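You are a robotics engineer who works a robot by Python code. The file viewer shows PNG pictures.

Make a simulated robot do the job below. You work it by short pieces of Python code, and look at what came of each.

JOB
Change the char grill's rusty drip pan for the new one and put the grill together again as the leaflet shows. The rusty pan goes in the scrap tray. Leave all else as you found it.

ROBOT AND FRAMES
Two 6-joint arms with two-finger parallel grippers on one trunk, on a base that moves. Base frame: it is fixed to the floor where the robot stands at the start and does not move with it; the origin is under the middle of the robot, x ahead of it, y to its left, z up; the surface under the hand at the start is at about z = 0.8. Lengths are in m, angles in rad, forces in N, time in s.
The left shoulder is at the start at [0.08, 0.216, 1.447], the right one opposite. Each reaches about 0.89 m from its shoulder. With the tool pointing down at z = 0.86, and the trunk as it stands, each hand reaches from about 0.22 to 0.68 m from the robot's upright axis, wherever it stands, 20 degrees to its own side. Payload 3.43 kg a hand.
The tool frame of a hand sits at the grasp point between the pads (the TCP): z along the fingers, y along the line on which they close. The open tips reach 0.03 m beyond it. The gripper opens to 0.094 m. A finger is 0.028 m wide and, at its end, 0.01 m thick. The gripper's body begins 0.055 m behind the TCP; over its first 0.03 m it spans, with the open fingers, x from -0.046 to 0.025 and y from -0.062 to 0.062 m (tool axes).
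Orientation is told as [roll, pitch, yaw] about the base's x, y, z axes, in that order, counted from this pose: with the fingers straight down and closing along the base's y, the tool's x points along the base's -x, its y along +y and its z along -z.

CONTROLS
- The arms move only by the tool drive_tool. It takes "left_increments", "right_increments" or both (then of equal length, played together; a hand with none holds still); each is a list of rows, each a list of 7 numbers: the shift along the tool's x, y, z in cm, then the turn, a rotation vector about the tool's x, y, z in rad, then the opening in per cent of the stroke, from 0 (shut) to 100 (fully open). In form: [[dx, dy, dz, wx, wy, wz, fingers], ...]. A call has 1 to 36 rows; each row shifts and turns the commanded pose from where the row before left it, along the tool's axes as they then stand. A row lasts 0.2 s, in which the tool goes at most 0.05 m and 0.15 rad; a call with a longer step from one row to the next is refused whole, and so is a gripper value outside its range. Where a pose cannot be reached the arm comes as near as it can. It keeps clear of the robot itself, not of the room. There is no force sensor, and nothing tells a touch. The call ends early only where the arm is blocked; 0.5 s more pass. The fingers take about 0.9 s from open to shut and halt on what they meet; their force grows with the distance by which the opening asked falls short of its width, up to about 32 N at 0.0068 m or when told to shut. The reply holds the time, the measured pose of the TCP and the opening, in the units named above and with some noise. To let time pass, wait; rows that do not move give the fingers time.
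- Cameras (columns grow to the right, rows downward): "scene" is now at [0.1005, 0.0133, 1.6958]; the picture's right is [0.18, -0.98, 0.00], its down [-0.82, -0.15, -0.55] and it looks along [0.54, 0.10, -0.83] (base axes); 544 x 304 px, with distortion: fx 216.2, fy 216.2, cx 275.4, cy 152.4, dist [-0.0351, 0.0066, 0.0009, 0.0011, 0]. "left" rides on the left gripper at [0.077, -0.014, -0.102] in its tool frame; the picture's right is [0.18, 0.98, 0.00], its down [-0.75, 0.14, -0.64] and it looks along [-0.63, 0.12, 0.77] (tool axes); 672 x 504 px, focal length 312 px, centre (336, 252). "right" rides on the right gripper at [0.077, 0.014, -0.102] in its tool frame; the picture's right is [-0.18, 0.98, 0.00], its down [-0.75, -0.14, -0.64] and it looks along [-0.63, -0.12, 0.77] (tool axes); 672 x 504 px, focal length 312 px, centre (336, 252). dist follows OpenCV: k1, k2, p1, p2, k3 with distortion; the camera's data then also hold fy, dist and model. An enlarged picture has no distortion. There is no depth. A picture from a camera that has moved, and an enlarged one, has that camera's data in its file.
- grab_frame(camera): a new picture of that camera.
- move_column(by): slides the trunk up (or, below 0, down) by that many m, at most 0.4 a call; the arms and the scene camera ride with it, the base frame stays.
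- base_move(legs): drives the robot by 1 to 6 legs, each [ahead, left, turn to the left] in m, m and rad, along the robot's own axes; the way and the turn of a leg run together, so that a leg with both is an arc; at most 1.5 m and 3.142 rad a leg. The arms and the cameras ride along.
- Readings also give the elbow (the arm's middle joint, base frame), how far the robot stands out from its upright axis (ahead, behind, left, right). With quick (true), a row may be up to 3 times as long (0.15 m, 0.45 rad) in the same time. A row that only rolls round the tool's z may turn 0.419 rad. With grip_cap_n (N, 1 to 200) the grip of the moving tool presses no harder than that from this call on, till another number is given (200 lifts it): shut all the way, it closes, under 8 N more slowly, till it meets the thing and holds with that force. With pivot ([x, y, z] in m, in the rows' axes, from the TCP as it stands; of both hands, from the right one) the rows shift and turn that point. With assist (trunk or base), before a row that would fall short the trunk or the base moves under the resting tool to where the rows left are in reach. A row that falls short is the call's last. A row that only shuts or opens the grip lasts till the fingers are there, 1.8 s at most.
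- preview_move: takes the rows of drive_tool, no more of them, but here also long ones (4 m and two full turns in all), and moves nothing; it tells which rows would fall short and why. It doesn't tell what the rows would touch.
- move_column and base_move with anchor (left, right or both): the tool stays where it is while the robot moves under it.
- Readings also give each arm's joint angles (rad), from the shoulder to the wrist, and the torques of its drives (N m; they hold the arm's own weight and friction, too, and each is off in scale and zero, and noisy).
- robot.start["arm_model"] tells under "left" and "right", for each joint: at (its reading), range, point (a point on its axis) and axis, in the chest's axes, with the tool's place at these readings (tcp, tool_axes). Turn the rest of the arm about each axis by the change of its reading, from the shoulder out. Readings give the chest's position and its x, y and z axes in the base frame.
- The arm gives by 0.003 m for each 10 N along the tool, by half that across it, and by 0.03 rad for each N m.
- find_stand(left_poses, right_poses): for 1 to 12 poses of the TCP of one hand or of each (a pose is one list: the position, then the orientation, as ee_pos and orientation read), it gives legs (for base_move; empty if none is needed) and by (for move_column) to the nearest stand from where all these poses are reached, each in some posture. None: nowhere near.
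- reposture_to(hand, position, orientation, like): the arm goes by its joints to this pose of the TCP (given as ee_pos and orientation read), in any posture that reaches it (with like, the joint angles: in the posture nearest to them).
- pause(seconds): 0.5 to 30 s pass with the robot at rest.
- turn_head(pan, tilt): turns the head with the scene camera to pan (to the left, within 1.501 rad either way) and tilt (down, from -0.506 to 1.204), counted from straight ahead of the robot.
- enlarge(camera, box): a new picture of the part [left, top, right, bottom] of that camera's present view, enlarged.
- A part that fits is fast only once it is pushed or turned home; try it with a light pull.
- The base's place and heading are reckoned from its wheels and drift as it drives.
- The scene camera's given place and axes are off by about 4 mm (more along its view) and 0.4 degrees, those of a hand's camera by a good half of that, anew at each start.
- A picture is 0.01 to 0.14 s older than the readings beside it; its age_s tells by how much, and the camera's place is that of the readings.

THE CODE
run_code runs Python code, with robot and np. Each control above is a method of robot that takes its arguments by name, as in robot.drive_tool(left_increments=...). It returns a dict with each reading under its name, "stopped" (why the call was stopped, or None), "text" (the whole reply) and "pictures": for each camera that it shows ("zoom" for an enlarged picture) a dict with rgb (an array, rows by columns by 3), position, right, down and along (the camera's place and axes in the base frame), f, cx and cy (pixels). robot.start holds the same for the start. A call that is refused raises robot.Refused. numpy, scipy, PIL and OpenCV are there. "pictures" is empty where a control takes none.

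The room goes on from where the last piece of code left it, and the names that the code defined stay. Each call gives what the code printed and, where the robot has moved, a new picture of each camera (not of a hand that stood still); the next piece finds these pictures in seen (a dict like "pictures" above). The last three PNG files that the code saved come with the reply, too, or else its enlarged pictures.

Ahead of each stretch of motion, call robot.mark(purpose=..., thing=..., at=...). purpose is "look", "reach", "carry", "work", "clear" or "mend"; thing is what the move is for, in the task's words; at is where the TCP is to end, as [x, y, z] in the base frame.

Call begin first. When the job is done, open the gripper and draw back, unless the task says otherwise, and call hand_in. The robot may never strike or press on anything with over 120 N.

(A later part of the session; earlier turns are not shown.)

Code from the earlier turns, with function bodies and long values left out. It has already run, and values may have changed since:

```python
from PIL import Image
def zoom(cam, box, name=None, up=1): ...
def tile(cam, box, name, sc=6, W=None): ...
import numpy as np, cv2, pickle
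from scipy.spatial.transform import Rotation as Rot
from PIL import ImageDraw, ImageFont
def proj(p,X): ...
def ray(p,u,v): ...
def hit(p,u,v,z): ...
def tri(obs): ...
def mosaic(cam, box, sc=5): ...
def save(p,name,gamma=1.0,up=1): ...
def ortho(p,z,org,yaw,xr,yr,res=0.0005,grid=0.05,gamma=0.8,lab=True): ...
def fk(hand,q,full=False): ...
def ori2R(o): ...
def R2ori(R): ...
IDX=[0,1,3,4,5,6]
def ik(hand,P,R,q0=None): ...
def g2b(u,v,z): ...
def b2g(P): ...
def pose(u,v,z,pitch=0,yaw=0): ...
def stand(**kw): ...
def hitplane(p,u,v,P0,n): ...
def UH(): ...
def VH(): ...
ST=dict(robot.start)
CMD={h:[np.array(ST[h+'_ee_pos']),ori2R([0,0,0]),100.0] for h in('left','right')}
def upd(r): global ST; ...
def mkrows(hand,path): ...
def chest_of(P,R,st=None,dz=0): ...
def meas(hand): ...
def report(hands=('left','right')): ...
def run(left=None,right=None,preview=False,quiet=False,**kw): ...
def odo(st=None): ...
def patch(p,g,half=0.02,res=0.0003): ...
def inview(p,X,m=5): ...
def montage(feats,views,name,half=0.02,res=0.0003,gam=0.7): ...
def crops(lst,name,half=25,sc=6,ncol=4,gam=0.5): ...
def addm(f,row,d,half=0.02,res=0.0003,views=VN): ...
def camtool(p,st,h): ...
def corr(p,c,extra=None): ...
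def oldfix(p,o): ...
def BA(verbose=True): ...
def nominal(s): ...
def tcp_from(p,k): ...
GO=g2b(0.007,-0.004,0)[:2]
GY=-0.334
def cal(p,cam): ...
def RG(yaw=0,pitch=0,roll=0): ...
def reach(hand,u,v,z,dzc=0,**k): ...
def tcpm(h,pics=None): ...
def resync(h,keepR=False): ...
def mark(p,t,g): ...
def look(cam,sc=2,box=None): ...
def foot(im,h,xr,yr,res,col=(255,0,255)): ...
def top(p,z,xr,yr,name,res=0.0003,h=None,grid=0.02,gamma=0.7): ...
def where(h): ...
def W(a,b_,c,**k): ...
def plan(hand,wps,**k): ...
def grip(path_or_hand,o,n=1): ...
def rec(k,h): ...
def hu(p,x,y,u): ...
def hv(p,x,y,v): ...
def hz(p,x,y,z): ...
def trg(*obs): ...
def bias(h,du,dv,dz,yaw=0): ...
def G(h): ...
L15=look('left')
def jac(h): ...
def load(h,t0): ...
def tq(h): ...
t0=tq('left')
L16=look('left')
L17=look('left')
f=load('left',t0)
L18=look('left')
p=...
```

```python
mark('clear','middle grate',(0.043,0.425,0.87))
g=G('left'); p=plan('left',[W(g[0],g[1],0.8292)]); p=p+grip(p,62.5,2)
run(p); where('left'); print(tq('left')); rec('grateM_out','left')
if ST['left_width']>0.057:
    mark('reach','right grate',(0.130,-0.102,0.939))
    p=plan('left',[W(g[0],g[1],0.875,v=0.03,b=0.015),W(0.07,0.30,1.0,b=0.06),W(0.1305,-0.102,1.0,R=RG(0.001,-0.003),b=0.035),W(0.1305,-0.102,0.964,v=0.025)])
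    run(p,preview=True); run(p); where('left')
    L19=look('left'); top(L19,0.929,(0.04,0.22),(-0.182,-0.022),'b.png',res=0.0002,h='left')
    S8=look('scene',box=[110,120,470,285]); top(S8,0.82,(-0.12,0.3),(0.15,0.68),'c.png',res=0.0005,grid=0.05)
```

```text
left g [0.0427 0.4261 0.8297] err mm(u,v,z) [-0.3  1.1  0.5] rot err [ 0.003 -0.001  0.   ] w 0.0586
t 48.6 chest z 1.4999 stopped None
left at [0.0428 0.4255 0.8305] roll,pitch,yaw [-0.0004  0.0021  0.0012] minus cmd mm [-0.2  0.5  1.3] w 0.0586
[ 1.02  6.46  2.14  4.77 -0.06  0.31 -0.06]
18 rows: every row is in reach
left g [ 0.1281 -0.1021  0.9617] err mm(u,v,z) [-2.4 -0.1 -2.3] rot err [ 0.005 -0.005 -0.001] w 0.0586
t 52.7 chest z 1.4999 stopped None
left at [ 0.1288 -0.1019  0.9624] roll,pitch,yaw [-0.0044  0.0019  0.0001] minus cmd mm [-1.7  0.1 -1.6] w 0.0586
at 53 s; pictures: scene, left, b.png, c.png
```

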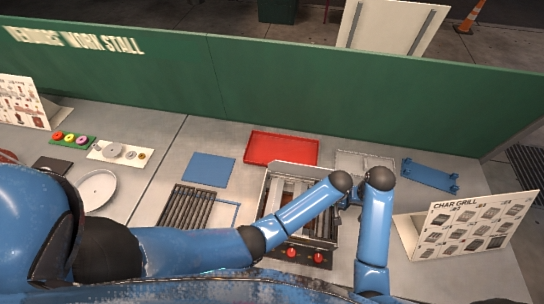

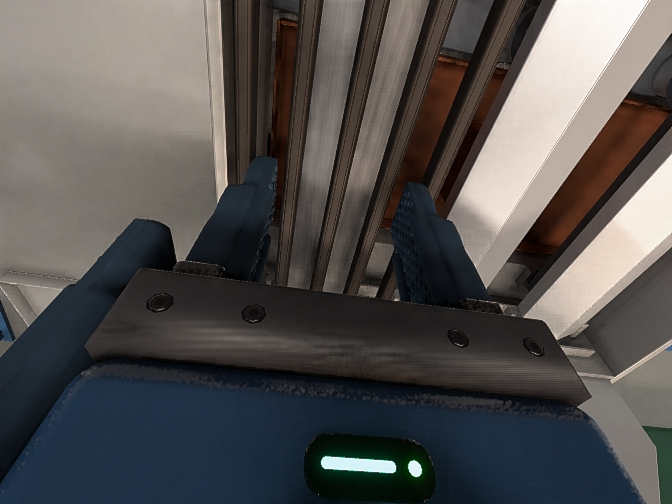

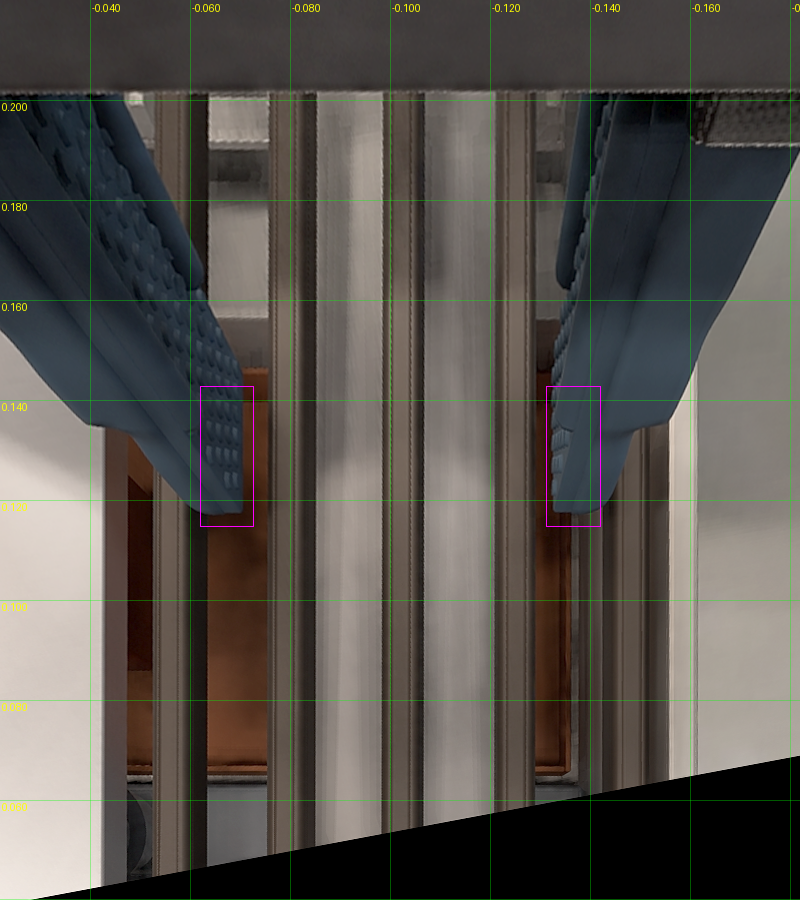

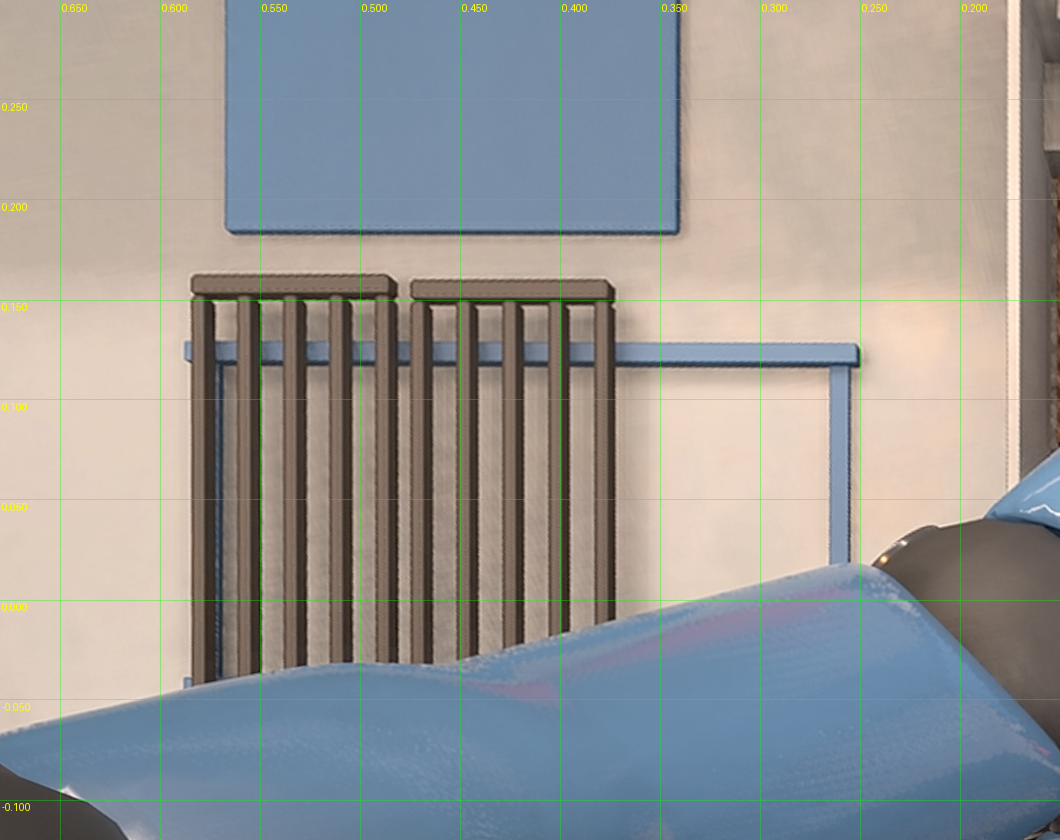

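```python
where('right'); print(ST['text'])
save(look('scene',box=[310,150,410,240]),'a.png',0.7,2)
save(look('right'),'b.png',0.7); save(L19,'c.png',0.6)
```

```text
right at [ 0.128  -0.1946  1.0211] roll,pitch,yaw [-0.0007  0.0029  0.0056] minus cmd mm [ 2.2  1.5 -0.2] w 0.0591
time_s: 52.7
left_ee_pos: [0.5726, 0.0034, 0.9617]
left_orientation: [-0.005, 0.002, -0.334]
left_width: 0.0586
left_joint angles: [-0.799, 0.351, 0.0, 1.321, 0.005, -1.672, 0.796]
left_joint torques: [0.28, 15.72, 2.15, 5.78, -0.17, 0.0, 0.01]
left_elbow: [0.4377, 0.291, 1.1739]
right_ee_pos: [0.5422, -0.0835, 1.0211]
right_orientation: [0.0, 0.003, -0.329]
right_width: 0.0591
right_joint angles: [0.017, -0.03, 0.0, 2.0, 0.0, -1.972, -0.019]
right_joint torques: [0.15, 10.06, 1.07, 5.87, 0.05, -0.03, -0.03]
right_elbow: [0.2526, 0.0192, 1.1356]
left joints allow a turn about the tool's z of: [3.665, -2.094]
trunk travel left (down, up): [-0.832, 0.008]
robot x, y, heading: [0.2256, 0.2576, -0.33]
stands out: [0.468, 0.406, 0.32, 0.383]
chest position: [0.2228, 0.2582, 1.4999]
chest axes: [[0.9461, -0.3239, -0.0002], [0.3239, 0.9461, -0.0001], [0.0002, 0.0, 1.0]]
head pan, tilt: [0.185, 0.984]
at 53 s; pictures: a.png, b.png, c.png
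```

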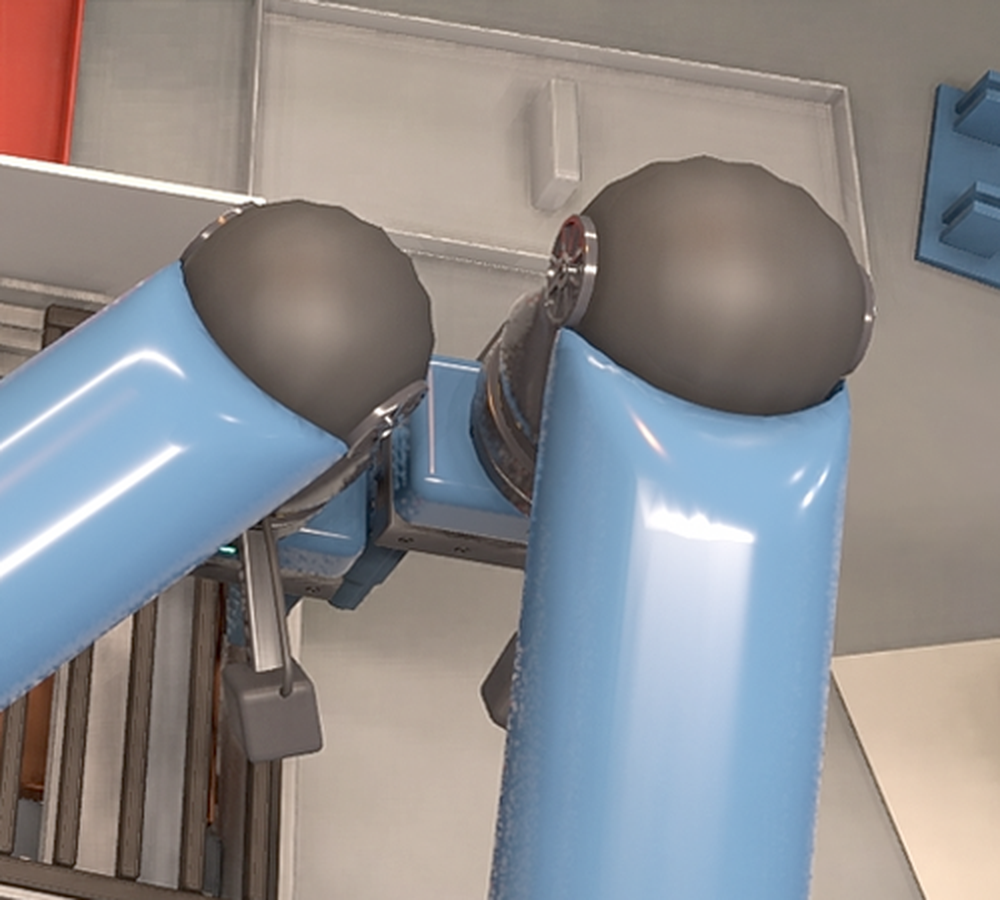

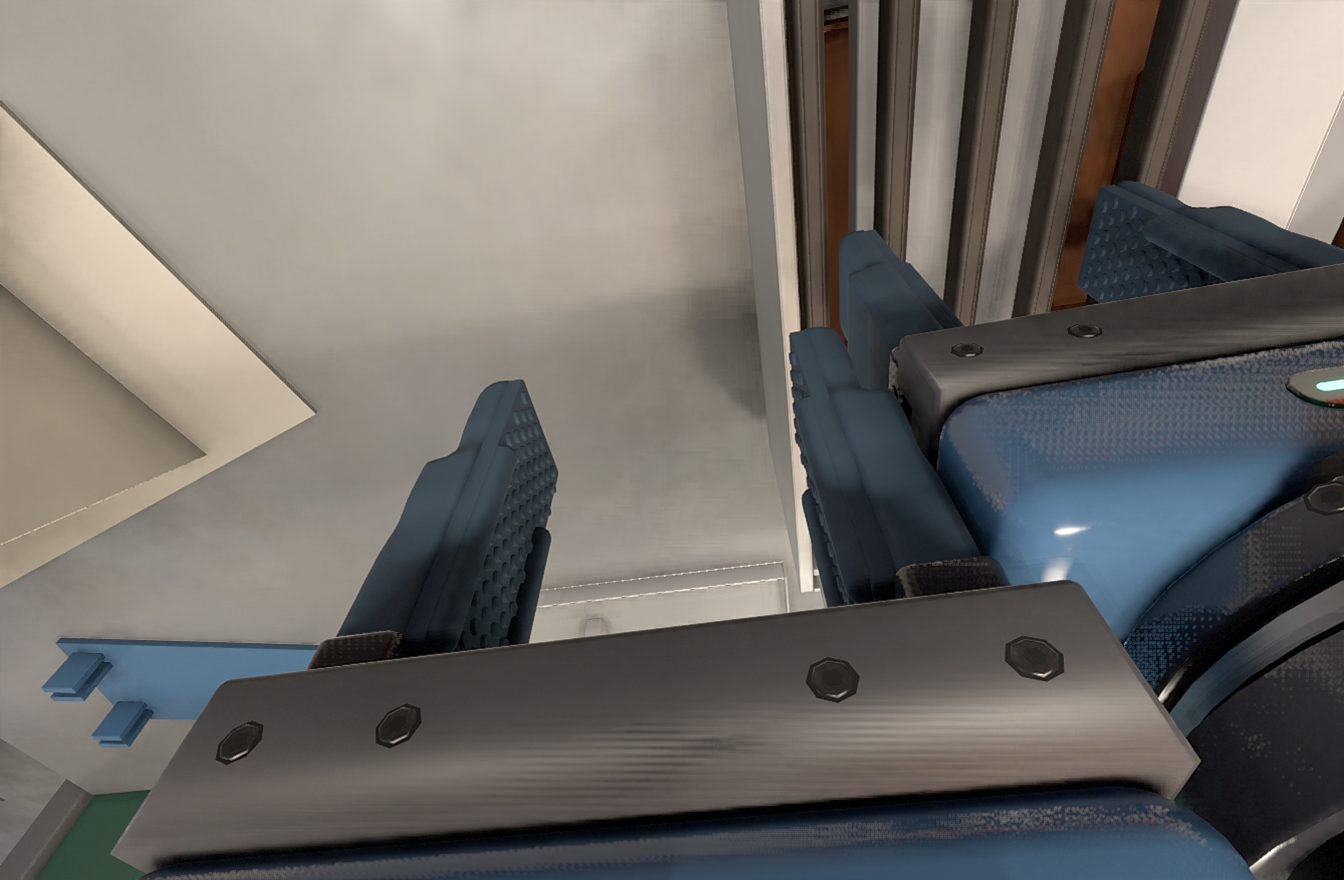

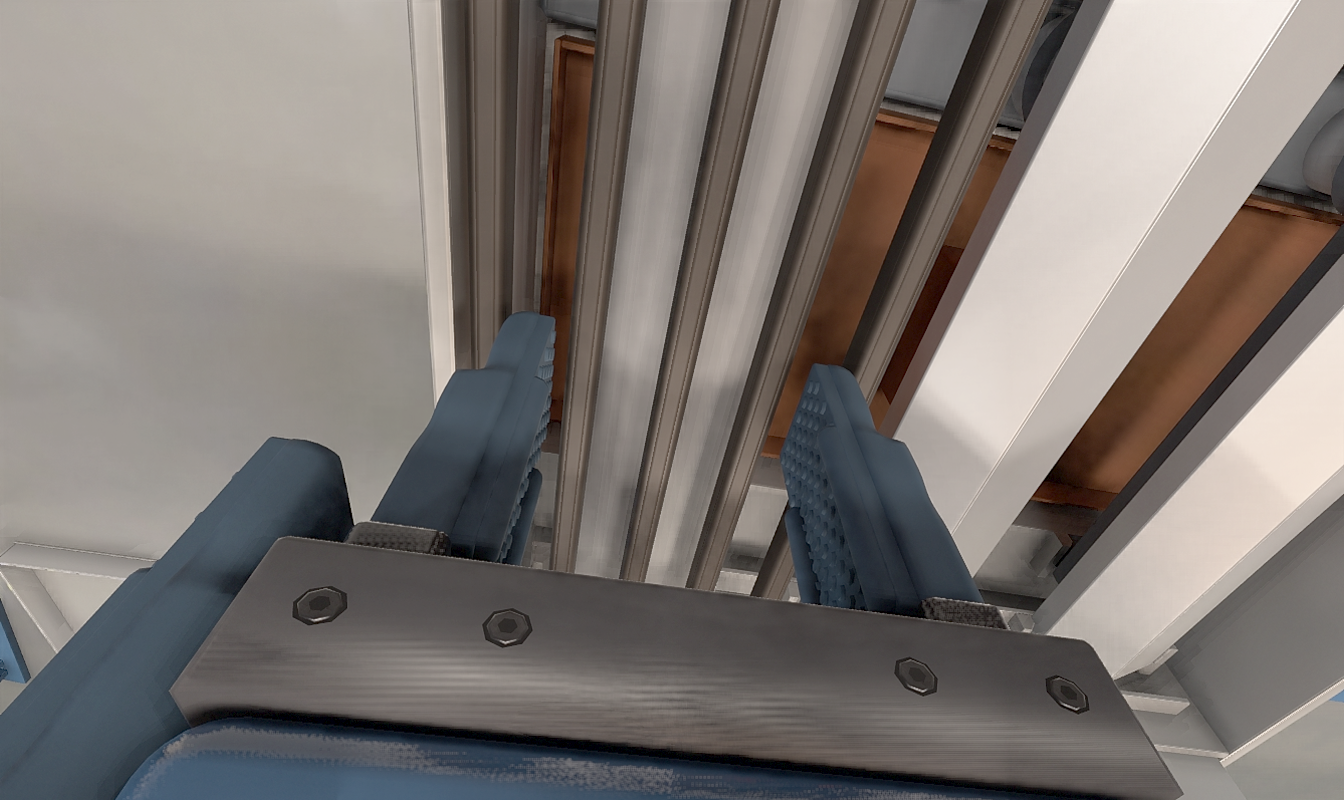

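```python
resync('right')
pr=plan('right',[W(0.10,-0.28,1.02,R=RG())])
pl=plan('left',[W(0.1312,-0.1025,0.9402,R=RG(0.001,-0.003,0.002),v=0.010)])
pl=[tuple(CMD['left'])]+pl
run(pl,pr); where('left'); where('right'); t0=tq('left')
run(grip('left',0,2)); where('left'); load('left',t0); rec('grateR_in','left'); L16=look('left')
run(plan('left',[W(0.1312,-0.1025,0.9462,v=0.004)])); where('left'); load('left',t0)
L17=look('left'); save(L16,'a.png',0.7); save(L17,'b.png',0.7)
```

```text
left g [ 0.1306 -0.1028  0.9382] err mm(u,v,z) [-0.6 -0.3 -2. ] rot err [ 0.006 -0.002 -0.001] w 0.0586
right g [ 0.0989 -0.2808  1.0185] err mm(u,v,z) [-1.1 -0.8 -1.5] rot err [ 0.003  0.003 -0.003] w 0.0591
t 54.1 chest z 1.4998 stopped None
left at [ 0.1303 -0.1031  0.9397] roll,pitch,yaw [-0.0002  0.0027  0.0002] minus cmd mm [-0.9 -0.6 -0.5] w 0.0586
right at [ 0.0996 -0.281   1.0185] roll,pitch,yaw [ 0.0022  0.002  -0.0029] minus cmd mm [-0.4 -1.  -1.5] w 0.0591
left g [ 0.131  -0.1028  0.9378] err mm(u,v,z) [-0.2 -0.3 -2.4] rot err [-0.001 -0.001 -0.   ] w 0.0537
t 55.7 chest z 1.4998 stopped None
left at [ 0.1314 -0.103   0.939 ] roll,pitch,yaw [ 0.0011 -0.004   0.0001] minus cmd mm [ 0.2 -0.5 -1.2] w 0.0537
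  load [ 5.23 -4.66  0.38  1.17  0.65  0.1 ] fz only 4.5 dtq [ 0.34  2.81  0.47 -0.46  0.14  0.1 ]
left g [ 0.1303 -0.103   0.9426] err mm(u,v,z) [-0.9 -0.5 -3.6] rot err [0.001 0.001 0.   ] w 0.0537
t 56.6 chest z 1.4989 stopped None
left at [ 0.1306 -0.103   0.9431] roll,pitch,yaw [ 0.0033 -0.0023  0.0012] minus cmd mm [-0.6 -0.5 -3.1] w 0.0537
  load [ 2.67 -1.73  8.7   0.37  0.52 -0.05] fz only 10.4 dtq [ 0.29  5.29  2.86 -0.03  0.01 -0.05]
at 57 s; pictures: scene, right, left, a.png, b.png
```

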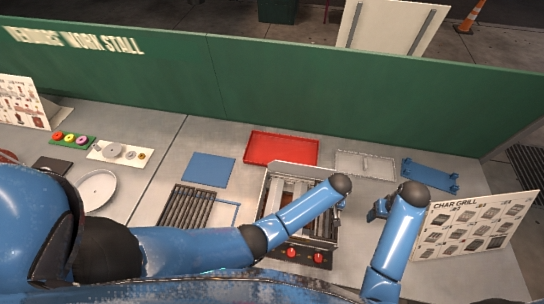

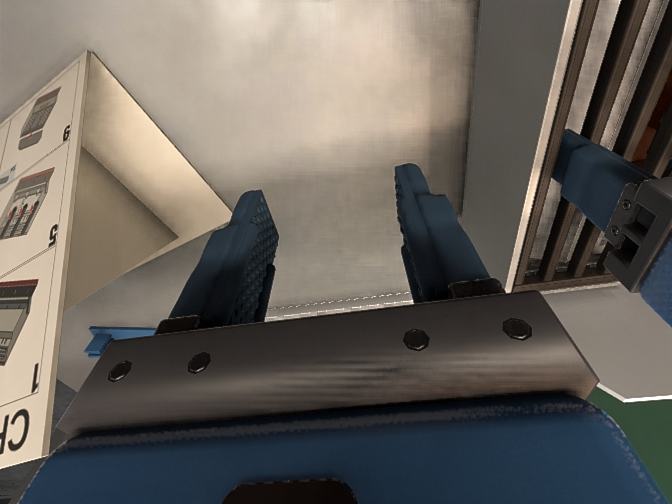

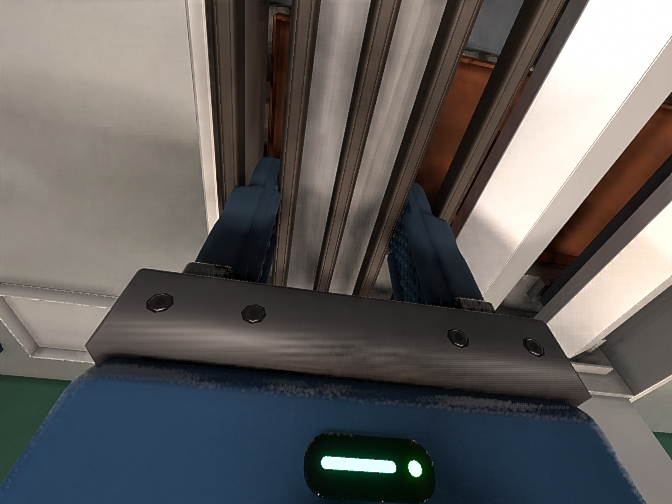

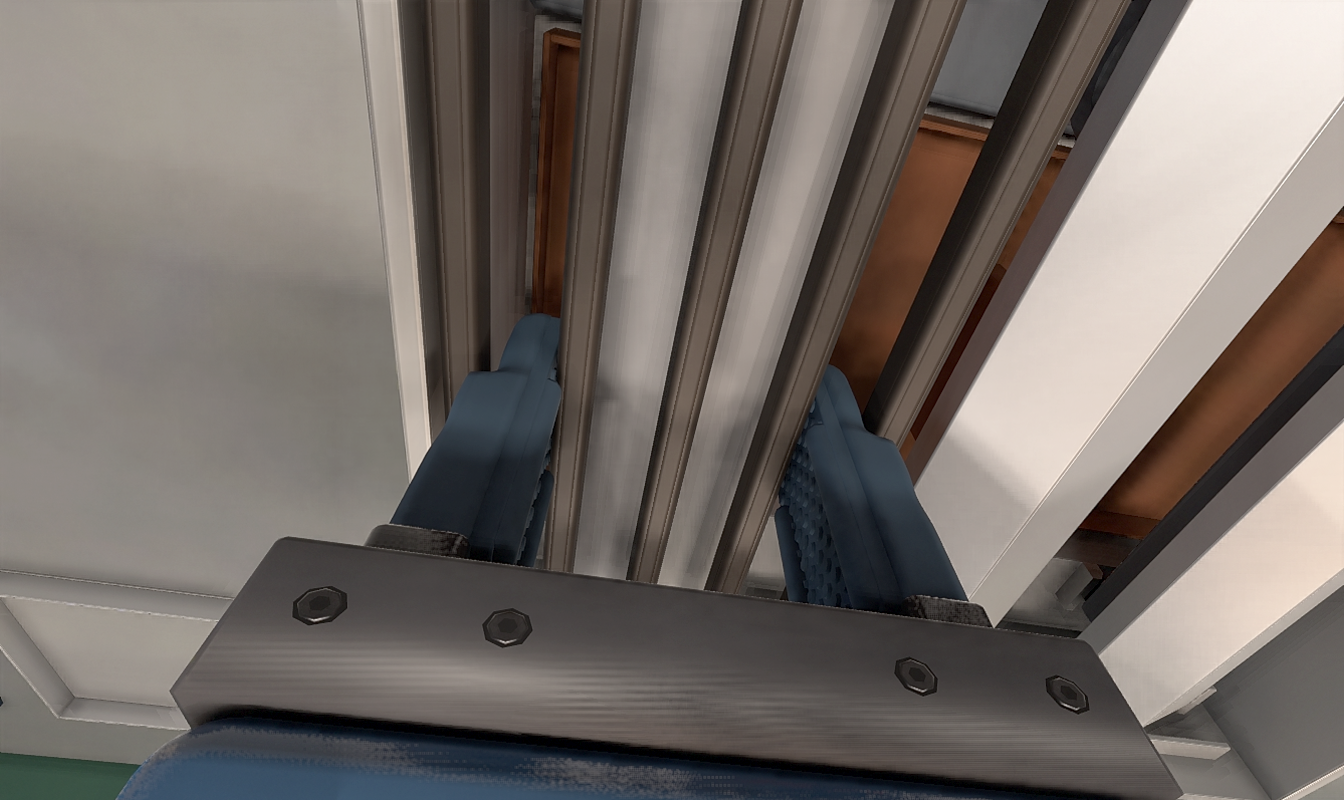

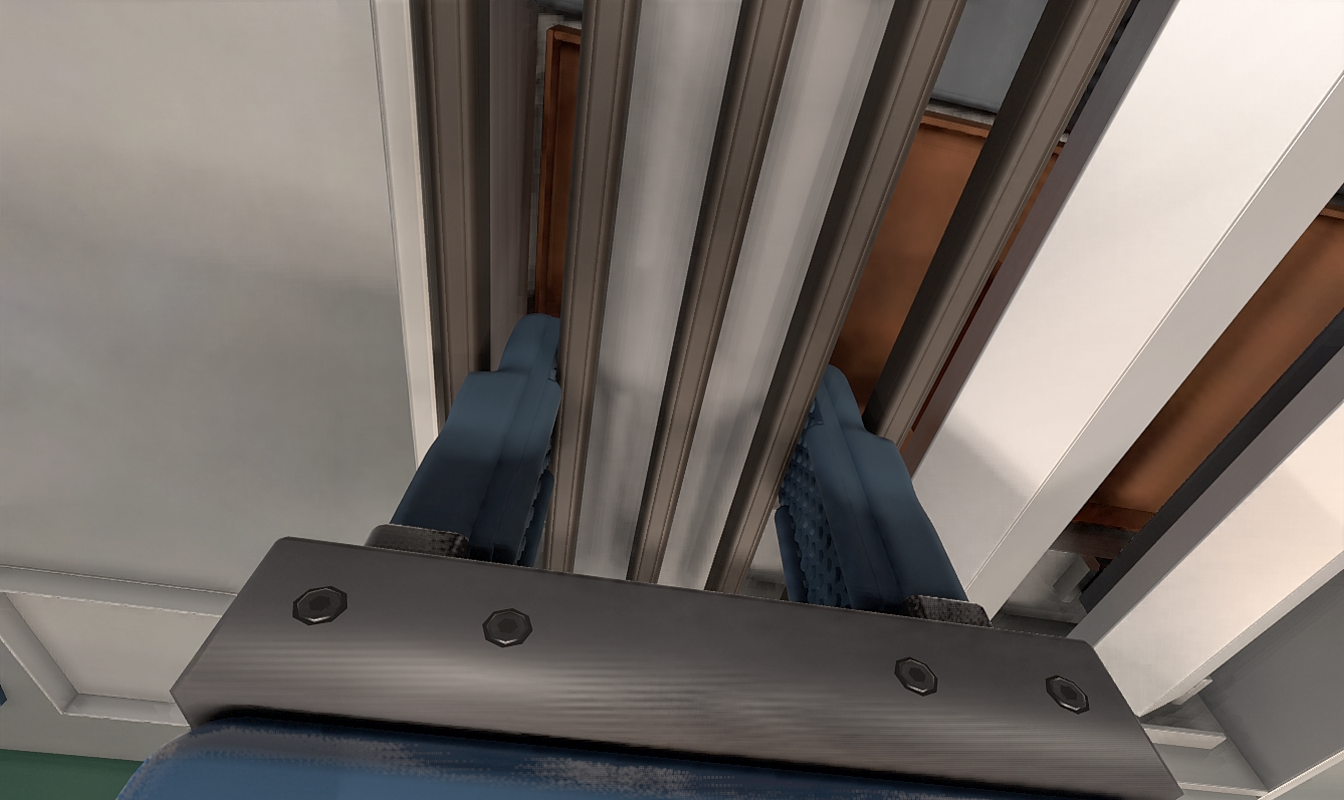

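```python
mark('carry','right grate',(0.043,0.315,0.831))
run(plan('left',[W(0.1312,-0.102,0.960,v=0.006,b=0),W(0.1310,-0.1015,0.975,v=0.012)],acc=0.006)); where('left'); f=load('left',t0)
L18=look('left'); save(L18,'a.png',0.7)
if ST['left_width']>0.052 and f>5:
    p=plan('left',[W(0.129,-0.07,0.988,v=0.02,b=0.02),W(0.09,0.25,0.985,v=0.04,b=0.04),W(0.043,0.315,0.92,R=RG(0,-0.002),v=0.035,b=0.04),W(0.043,0.315,0.845,v=0.025,b=0),W(0.043,0.315,0.8295,v=0.007)],acc=0.008,vend=0.003)
    print(np.array([b2g(x[0]) for x in p]))
    run(p); where('left'); print(tq('left'))
    save(look('left'),'b.png',0.7)
    S9=look('scene'); top(S9,0.905,(-0.02,0.28),(-0.17,0.17),'c.png',res=0.0003)
```

```text
left g [ 0.1311 -0.1015  0.975 ] err mm(u,v,z) [0.1 0.  0. ] rot err [ 0.001 -0.001 -0.   ] w 0.0537
t 58.6 chest z 1.4989 stopped None
left at [ 0.1311 -0.1009  0.9757] roll,pitch,yaw [ 0.0019 -0.003   0.0014] minus cmd mm [0.1 0.6 0.7] w 0.0537
  load [ 1.23 -0.96  8.96  0.11  0.17  0.01] fz only 9.9 dtq [0.11 4.91 2.97 0.   0.12 0.01]
[[ 0.1302 -0.0886  0.9803]
 [ 0.1288 -0.0702  0.9862]
 [ 0.1262 -0.0469  0.9878]
 [ 0.1223 -0.0154  0.9875]
 [ 0.1176  0.0231  0.9871]
 [ 0.1128  0.0627  0.9868]
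 [ 0.108   0.1023  0.9864]
 [ 0.1032  0.1419  0.986 ]
 [ 0.0983  0.1815  0.9856]
 [ 0.0933  0.2209  0.9848]
 [ 0.0842  0.2529  0.9759]
 [ 0.0704  0.2771  0.9579]
 [ 0.0551  0.2982  0.9358]
 [ 0.0467  0.3099  0.9144]
 [ 0.0433  0.3146  0.8922]
 [ 0.043   0.315   0.8686]
 [ 0.043   0.315   0.8517]
 [ 0.043   0.315   0.8424]
 [ 0.043   0.315   0.8355]
 [ 0.043   0.315   0.8295]]
left g [0.042  0.3135 0.8315] err mm(u,v,z) [-1.  -1.5  2. ] rot err [-0.002  0.001 -0.001] w 0.0537
t 63.1 chest z 1.4994 stopped None
left at [0.0421 0.3144 0.8319] roll,pitch,yaw [ 0.0012 -0.0031 -0.0011] minus cmd mm [-0.9 -0.6  2.4] w 0.0537
[ 1.08  4.35  2.2   6.16 -0.04 -0.06  0.04]
at 63 s; pictures: scene, left, a.png, b.png, c.png
```

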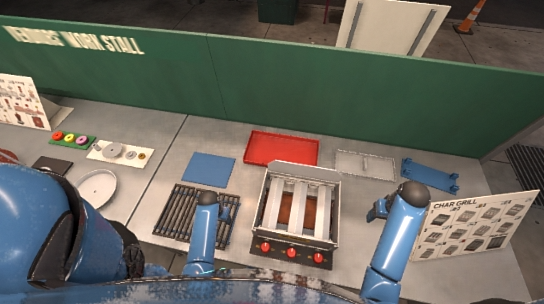

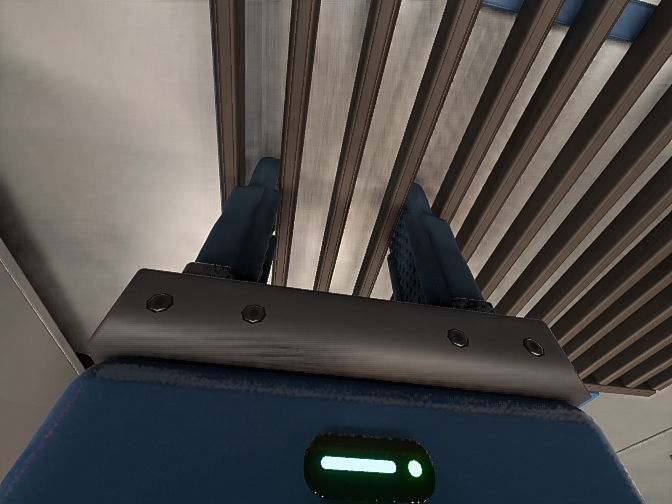

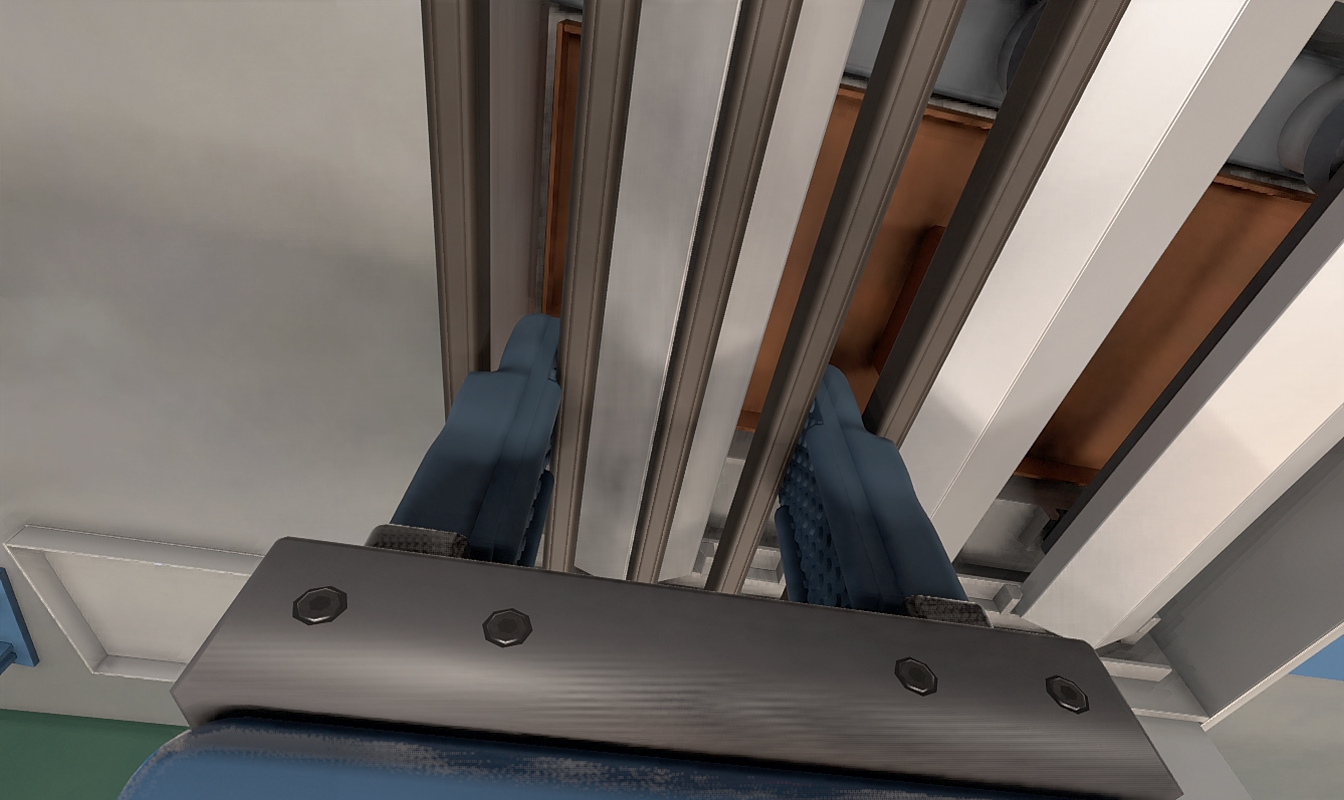

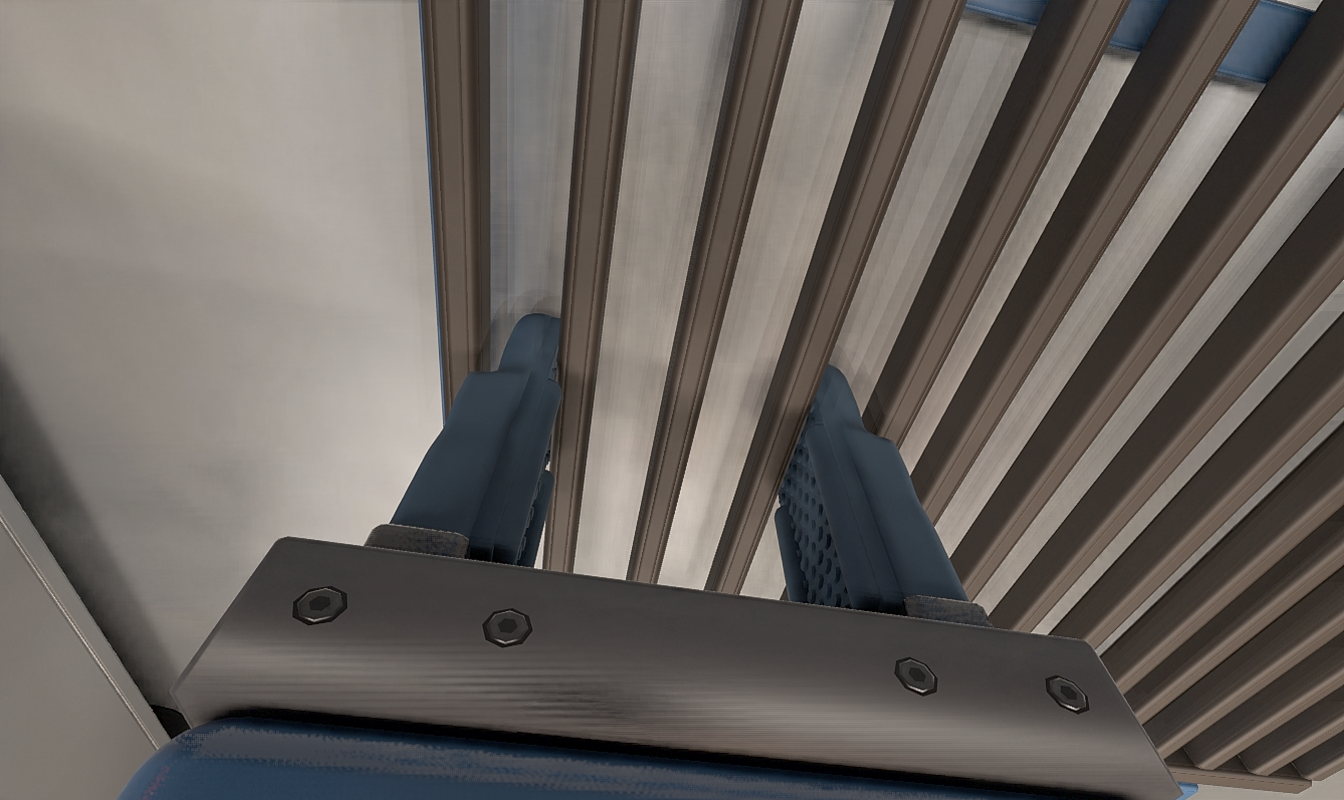

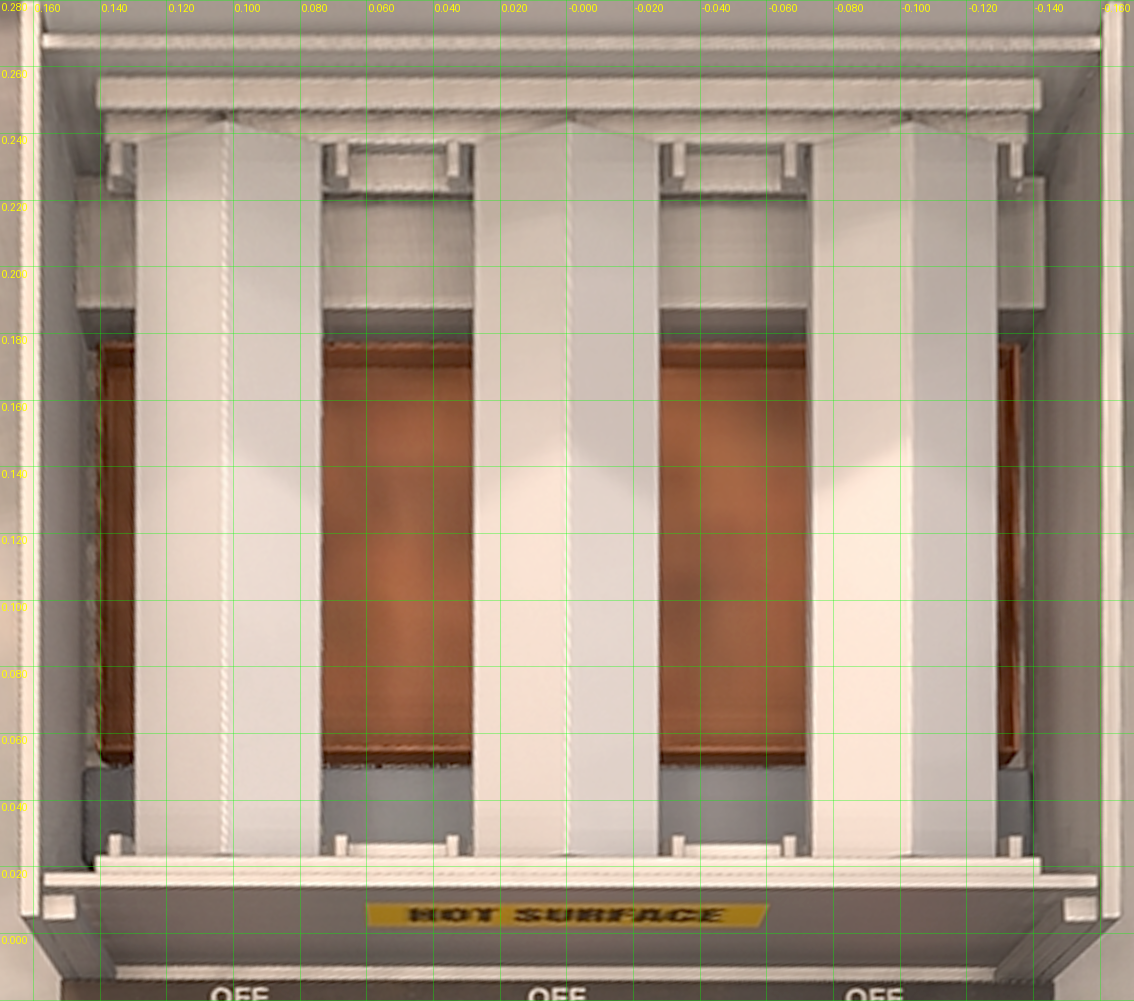

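```python
for n,pts,v in [('flange bot',[(1085,0),(985,215),(885,430)],-0.028),('eave',[(1112,0),(895,440)],-0.028),('ridge',[(1300,0),(957,535)],0),('far eave',[(1344,40),(975,585)],0.028),
   ('L flange bot',[(1344,255),(1035,610)],0.074),('L eave',[(1344,305),(1040,632)],0.074),('L ridge',[(1344,440),(1115,675)],0.102)]:
    print(n,[hv(L19,*p,v) for p in pts])
def side(p,v,ur,zr,res=0.0002,grid=0.01,gamma=0.6):
    us=np.arange(ur[0],ur[1],res); zs=np.arange(zr[1],zr[0],-res); Z,U=np.meshgrid(zs,us,indexing='ij'); c,s=np.cos(GY),np.sin(GY)
    X=np.stack([GO[0]+c*U-s*v,GO[1]+s*U+c*v,Z],-1); uv=proj(p,X).astype(np.float32)
    a=cv2.remap(p['rgb'],uv[...,0],uv[...,1],cv2.INTER_CUBIC); im=Image.fromarray((255*(a/255.)**gamma).astype(np.uint8)); d=ImageDraw.Draw(im,'RGBA')
    for u in np.arange(np.ceil(ur[0]/grid/2)*grid*2,ur[1],grid*2): r=(u-ur[0])/res; d.line([(r,0),(r,im.height)],fill=(0,255,0,70)); d.text((r+2,2),'%.2f'%u,fill=(255,255,0,255))
    for z in np.arange(np.ceil(zr[0]/grid)*grid,zr[1],grid): r=(zr[1]-z)/res; d.line([(0,r),(im.width,r)],fill=(0,255,0,70)); d.text((2,r+1),'%.2f'%z,fill=(255,255,0,255))
    return im
ims=[side(L18,-0.028,(0,0.27),(0.85,0.93)),side(L18,0.074,(0,0.27),(0.85,0.93)),side(L18,0.089,(0,0.27),(0.83,0.91))]
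Image.fromarray(np.vstack([np.array(i) for i in ims])).save('a.png')
```

```text
flange bot [array([ 0.0408, -0.028 ,  0.8914]), array([ 0.0854, -0.028 ,  0.8926]), array([ 0.1521, -0.028 ,  0.8945])]
eave [array([ 0.0407, -0.028 ,  0.9022]), array([ 0.1499, -0.028 ,  0.9034])]
ridge [array([ 0.0352, -0.    ,  0.9148]), array([0.1735, 0.    , 0.9165])]
far eave [array([0.0371, 0.028 , 0.8976]), array([0.2055, 0.028 , 0.9046])]
L flange bot [array([0.0769, 0.074 , 0.8913]), array([0.229 , 0.074 , 0.8898])]
L eave [array([0.0869, 0.074 , 0.9018]), array([0.2324, 0.074 , 0.8989])]
L ridge [array([0.1214, 0.102 , 0.9088]), array([0.2355, 0.102 , 0.9143])]
at 63 s; pictures: a.png
```

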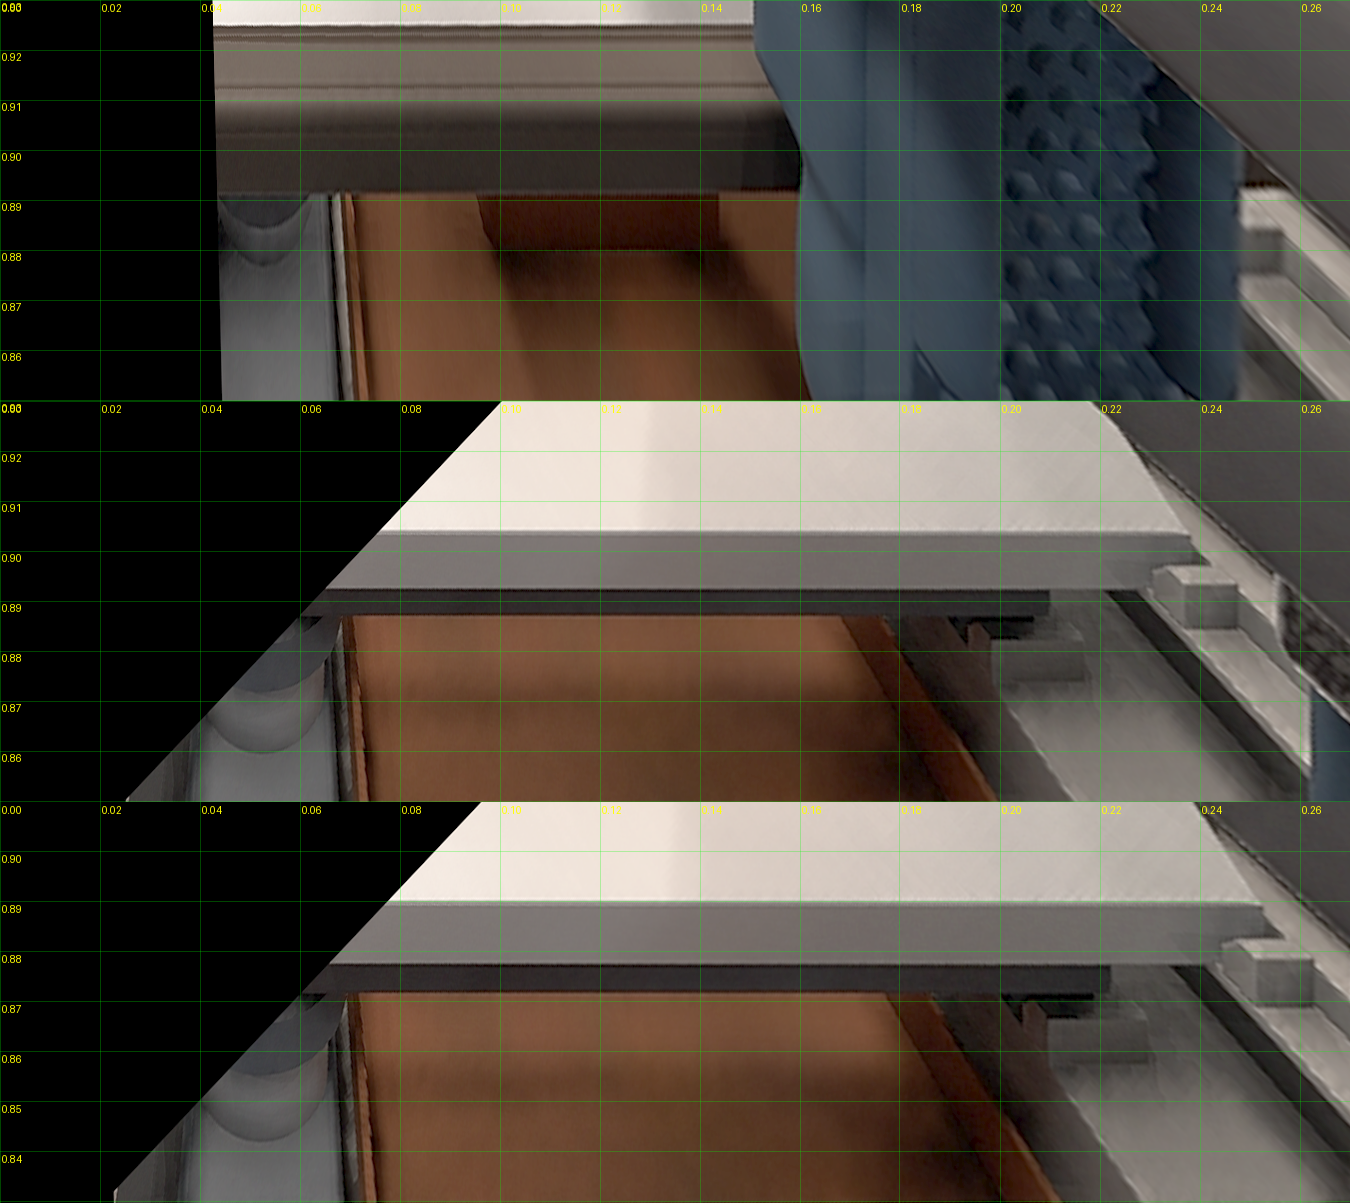

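```python
mark('clear','right grate',(0.05,0.315,0.95))
run(grip('left',62.5,2)); where('left'); print(tq('left')); rec('grateR_out','left')
if ST['left_width']>0.057:
    g=G('left')
    mark('reach','right heat tent',(0.130,-0.102,0.9235))
    pl=plan('left',[W(g[0],g[1],0.875,v=0.025,b=0.015),W(0.06,0.31,0.98)])
    pr=plan('right',[W(0.130,-0.102,1.0,R=RG(),o=68,b=0.035),W(0.130,-0.102,0.952,v=0.025)])
    run(pl,pr); where('left'); where('right')
    R4=look('right'); top(R4,0.904,(0.02,0.26),(-0.18,-0.02),'b.png',res=0.00025,h='right'); save(R4,'a.png',0.7)
```

```text
left g [0.0414 0.3151 0.8307] err mm(u,v,z) [-1.6  0.1  1.2] rot err [ 0.002 -0.001 -0.001] w 0.0586
t 64.0 chest z 1.4999 stopped None
left at [0.0419 0.3149 0.8303] roll,pitch,yaw [-0.0004 -0.0006 -0.001 ] minus cmd mm [-1.1 -0.1  0.8] w 0.0586
[ 0.87  3.82  2.26  4.69  0.03  0.27 -0.08]
left g [0.059  0.3112 0.9781] err mm(u,v,z) [-1.   1.2 -1.9] rot err [ 0.    -0.001 -0.001] w 0.0587
right g [ 0.1302 -0.1025  0.9529] err mm(u,v,z) [ 0.2 -0.5  0.9] rot err [ 0.003  0.003 -0.003] w 0.0642
t 66.1 chest z 1.4998 stopped None
left at [0.0596 0.3103 0.9788] roll,pitch,yaw [-0.0007 -0.0024 -0.0007] minus cmd mm [-0.4  0.3 -1.2] w 0.0587
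right at [ 0.13   -0.1027  0.9528] roll,pitch,yaw [ 0.0016  0.0019 -0.0033] minus cmd mm [-0.  -0.7  0.8] w 0.0642
at 66 s; pictures: scene, right, left, b.png, a.png
```

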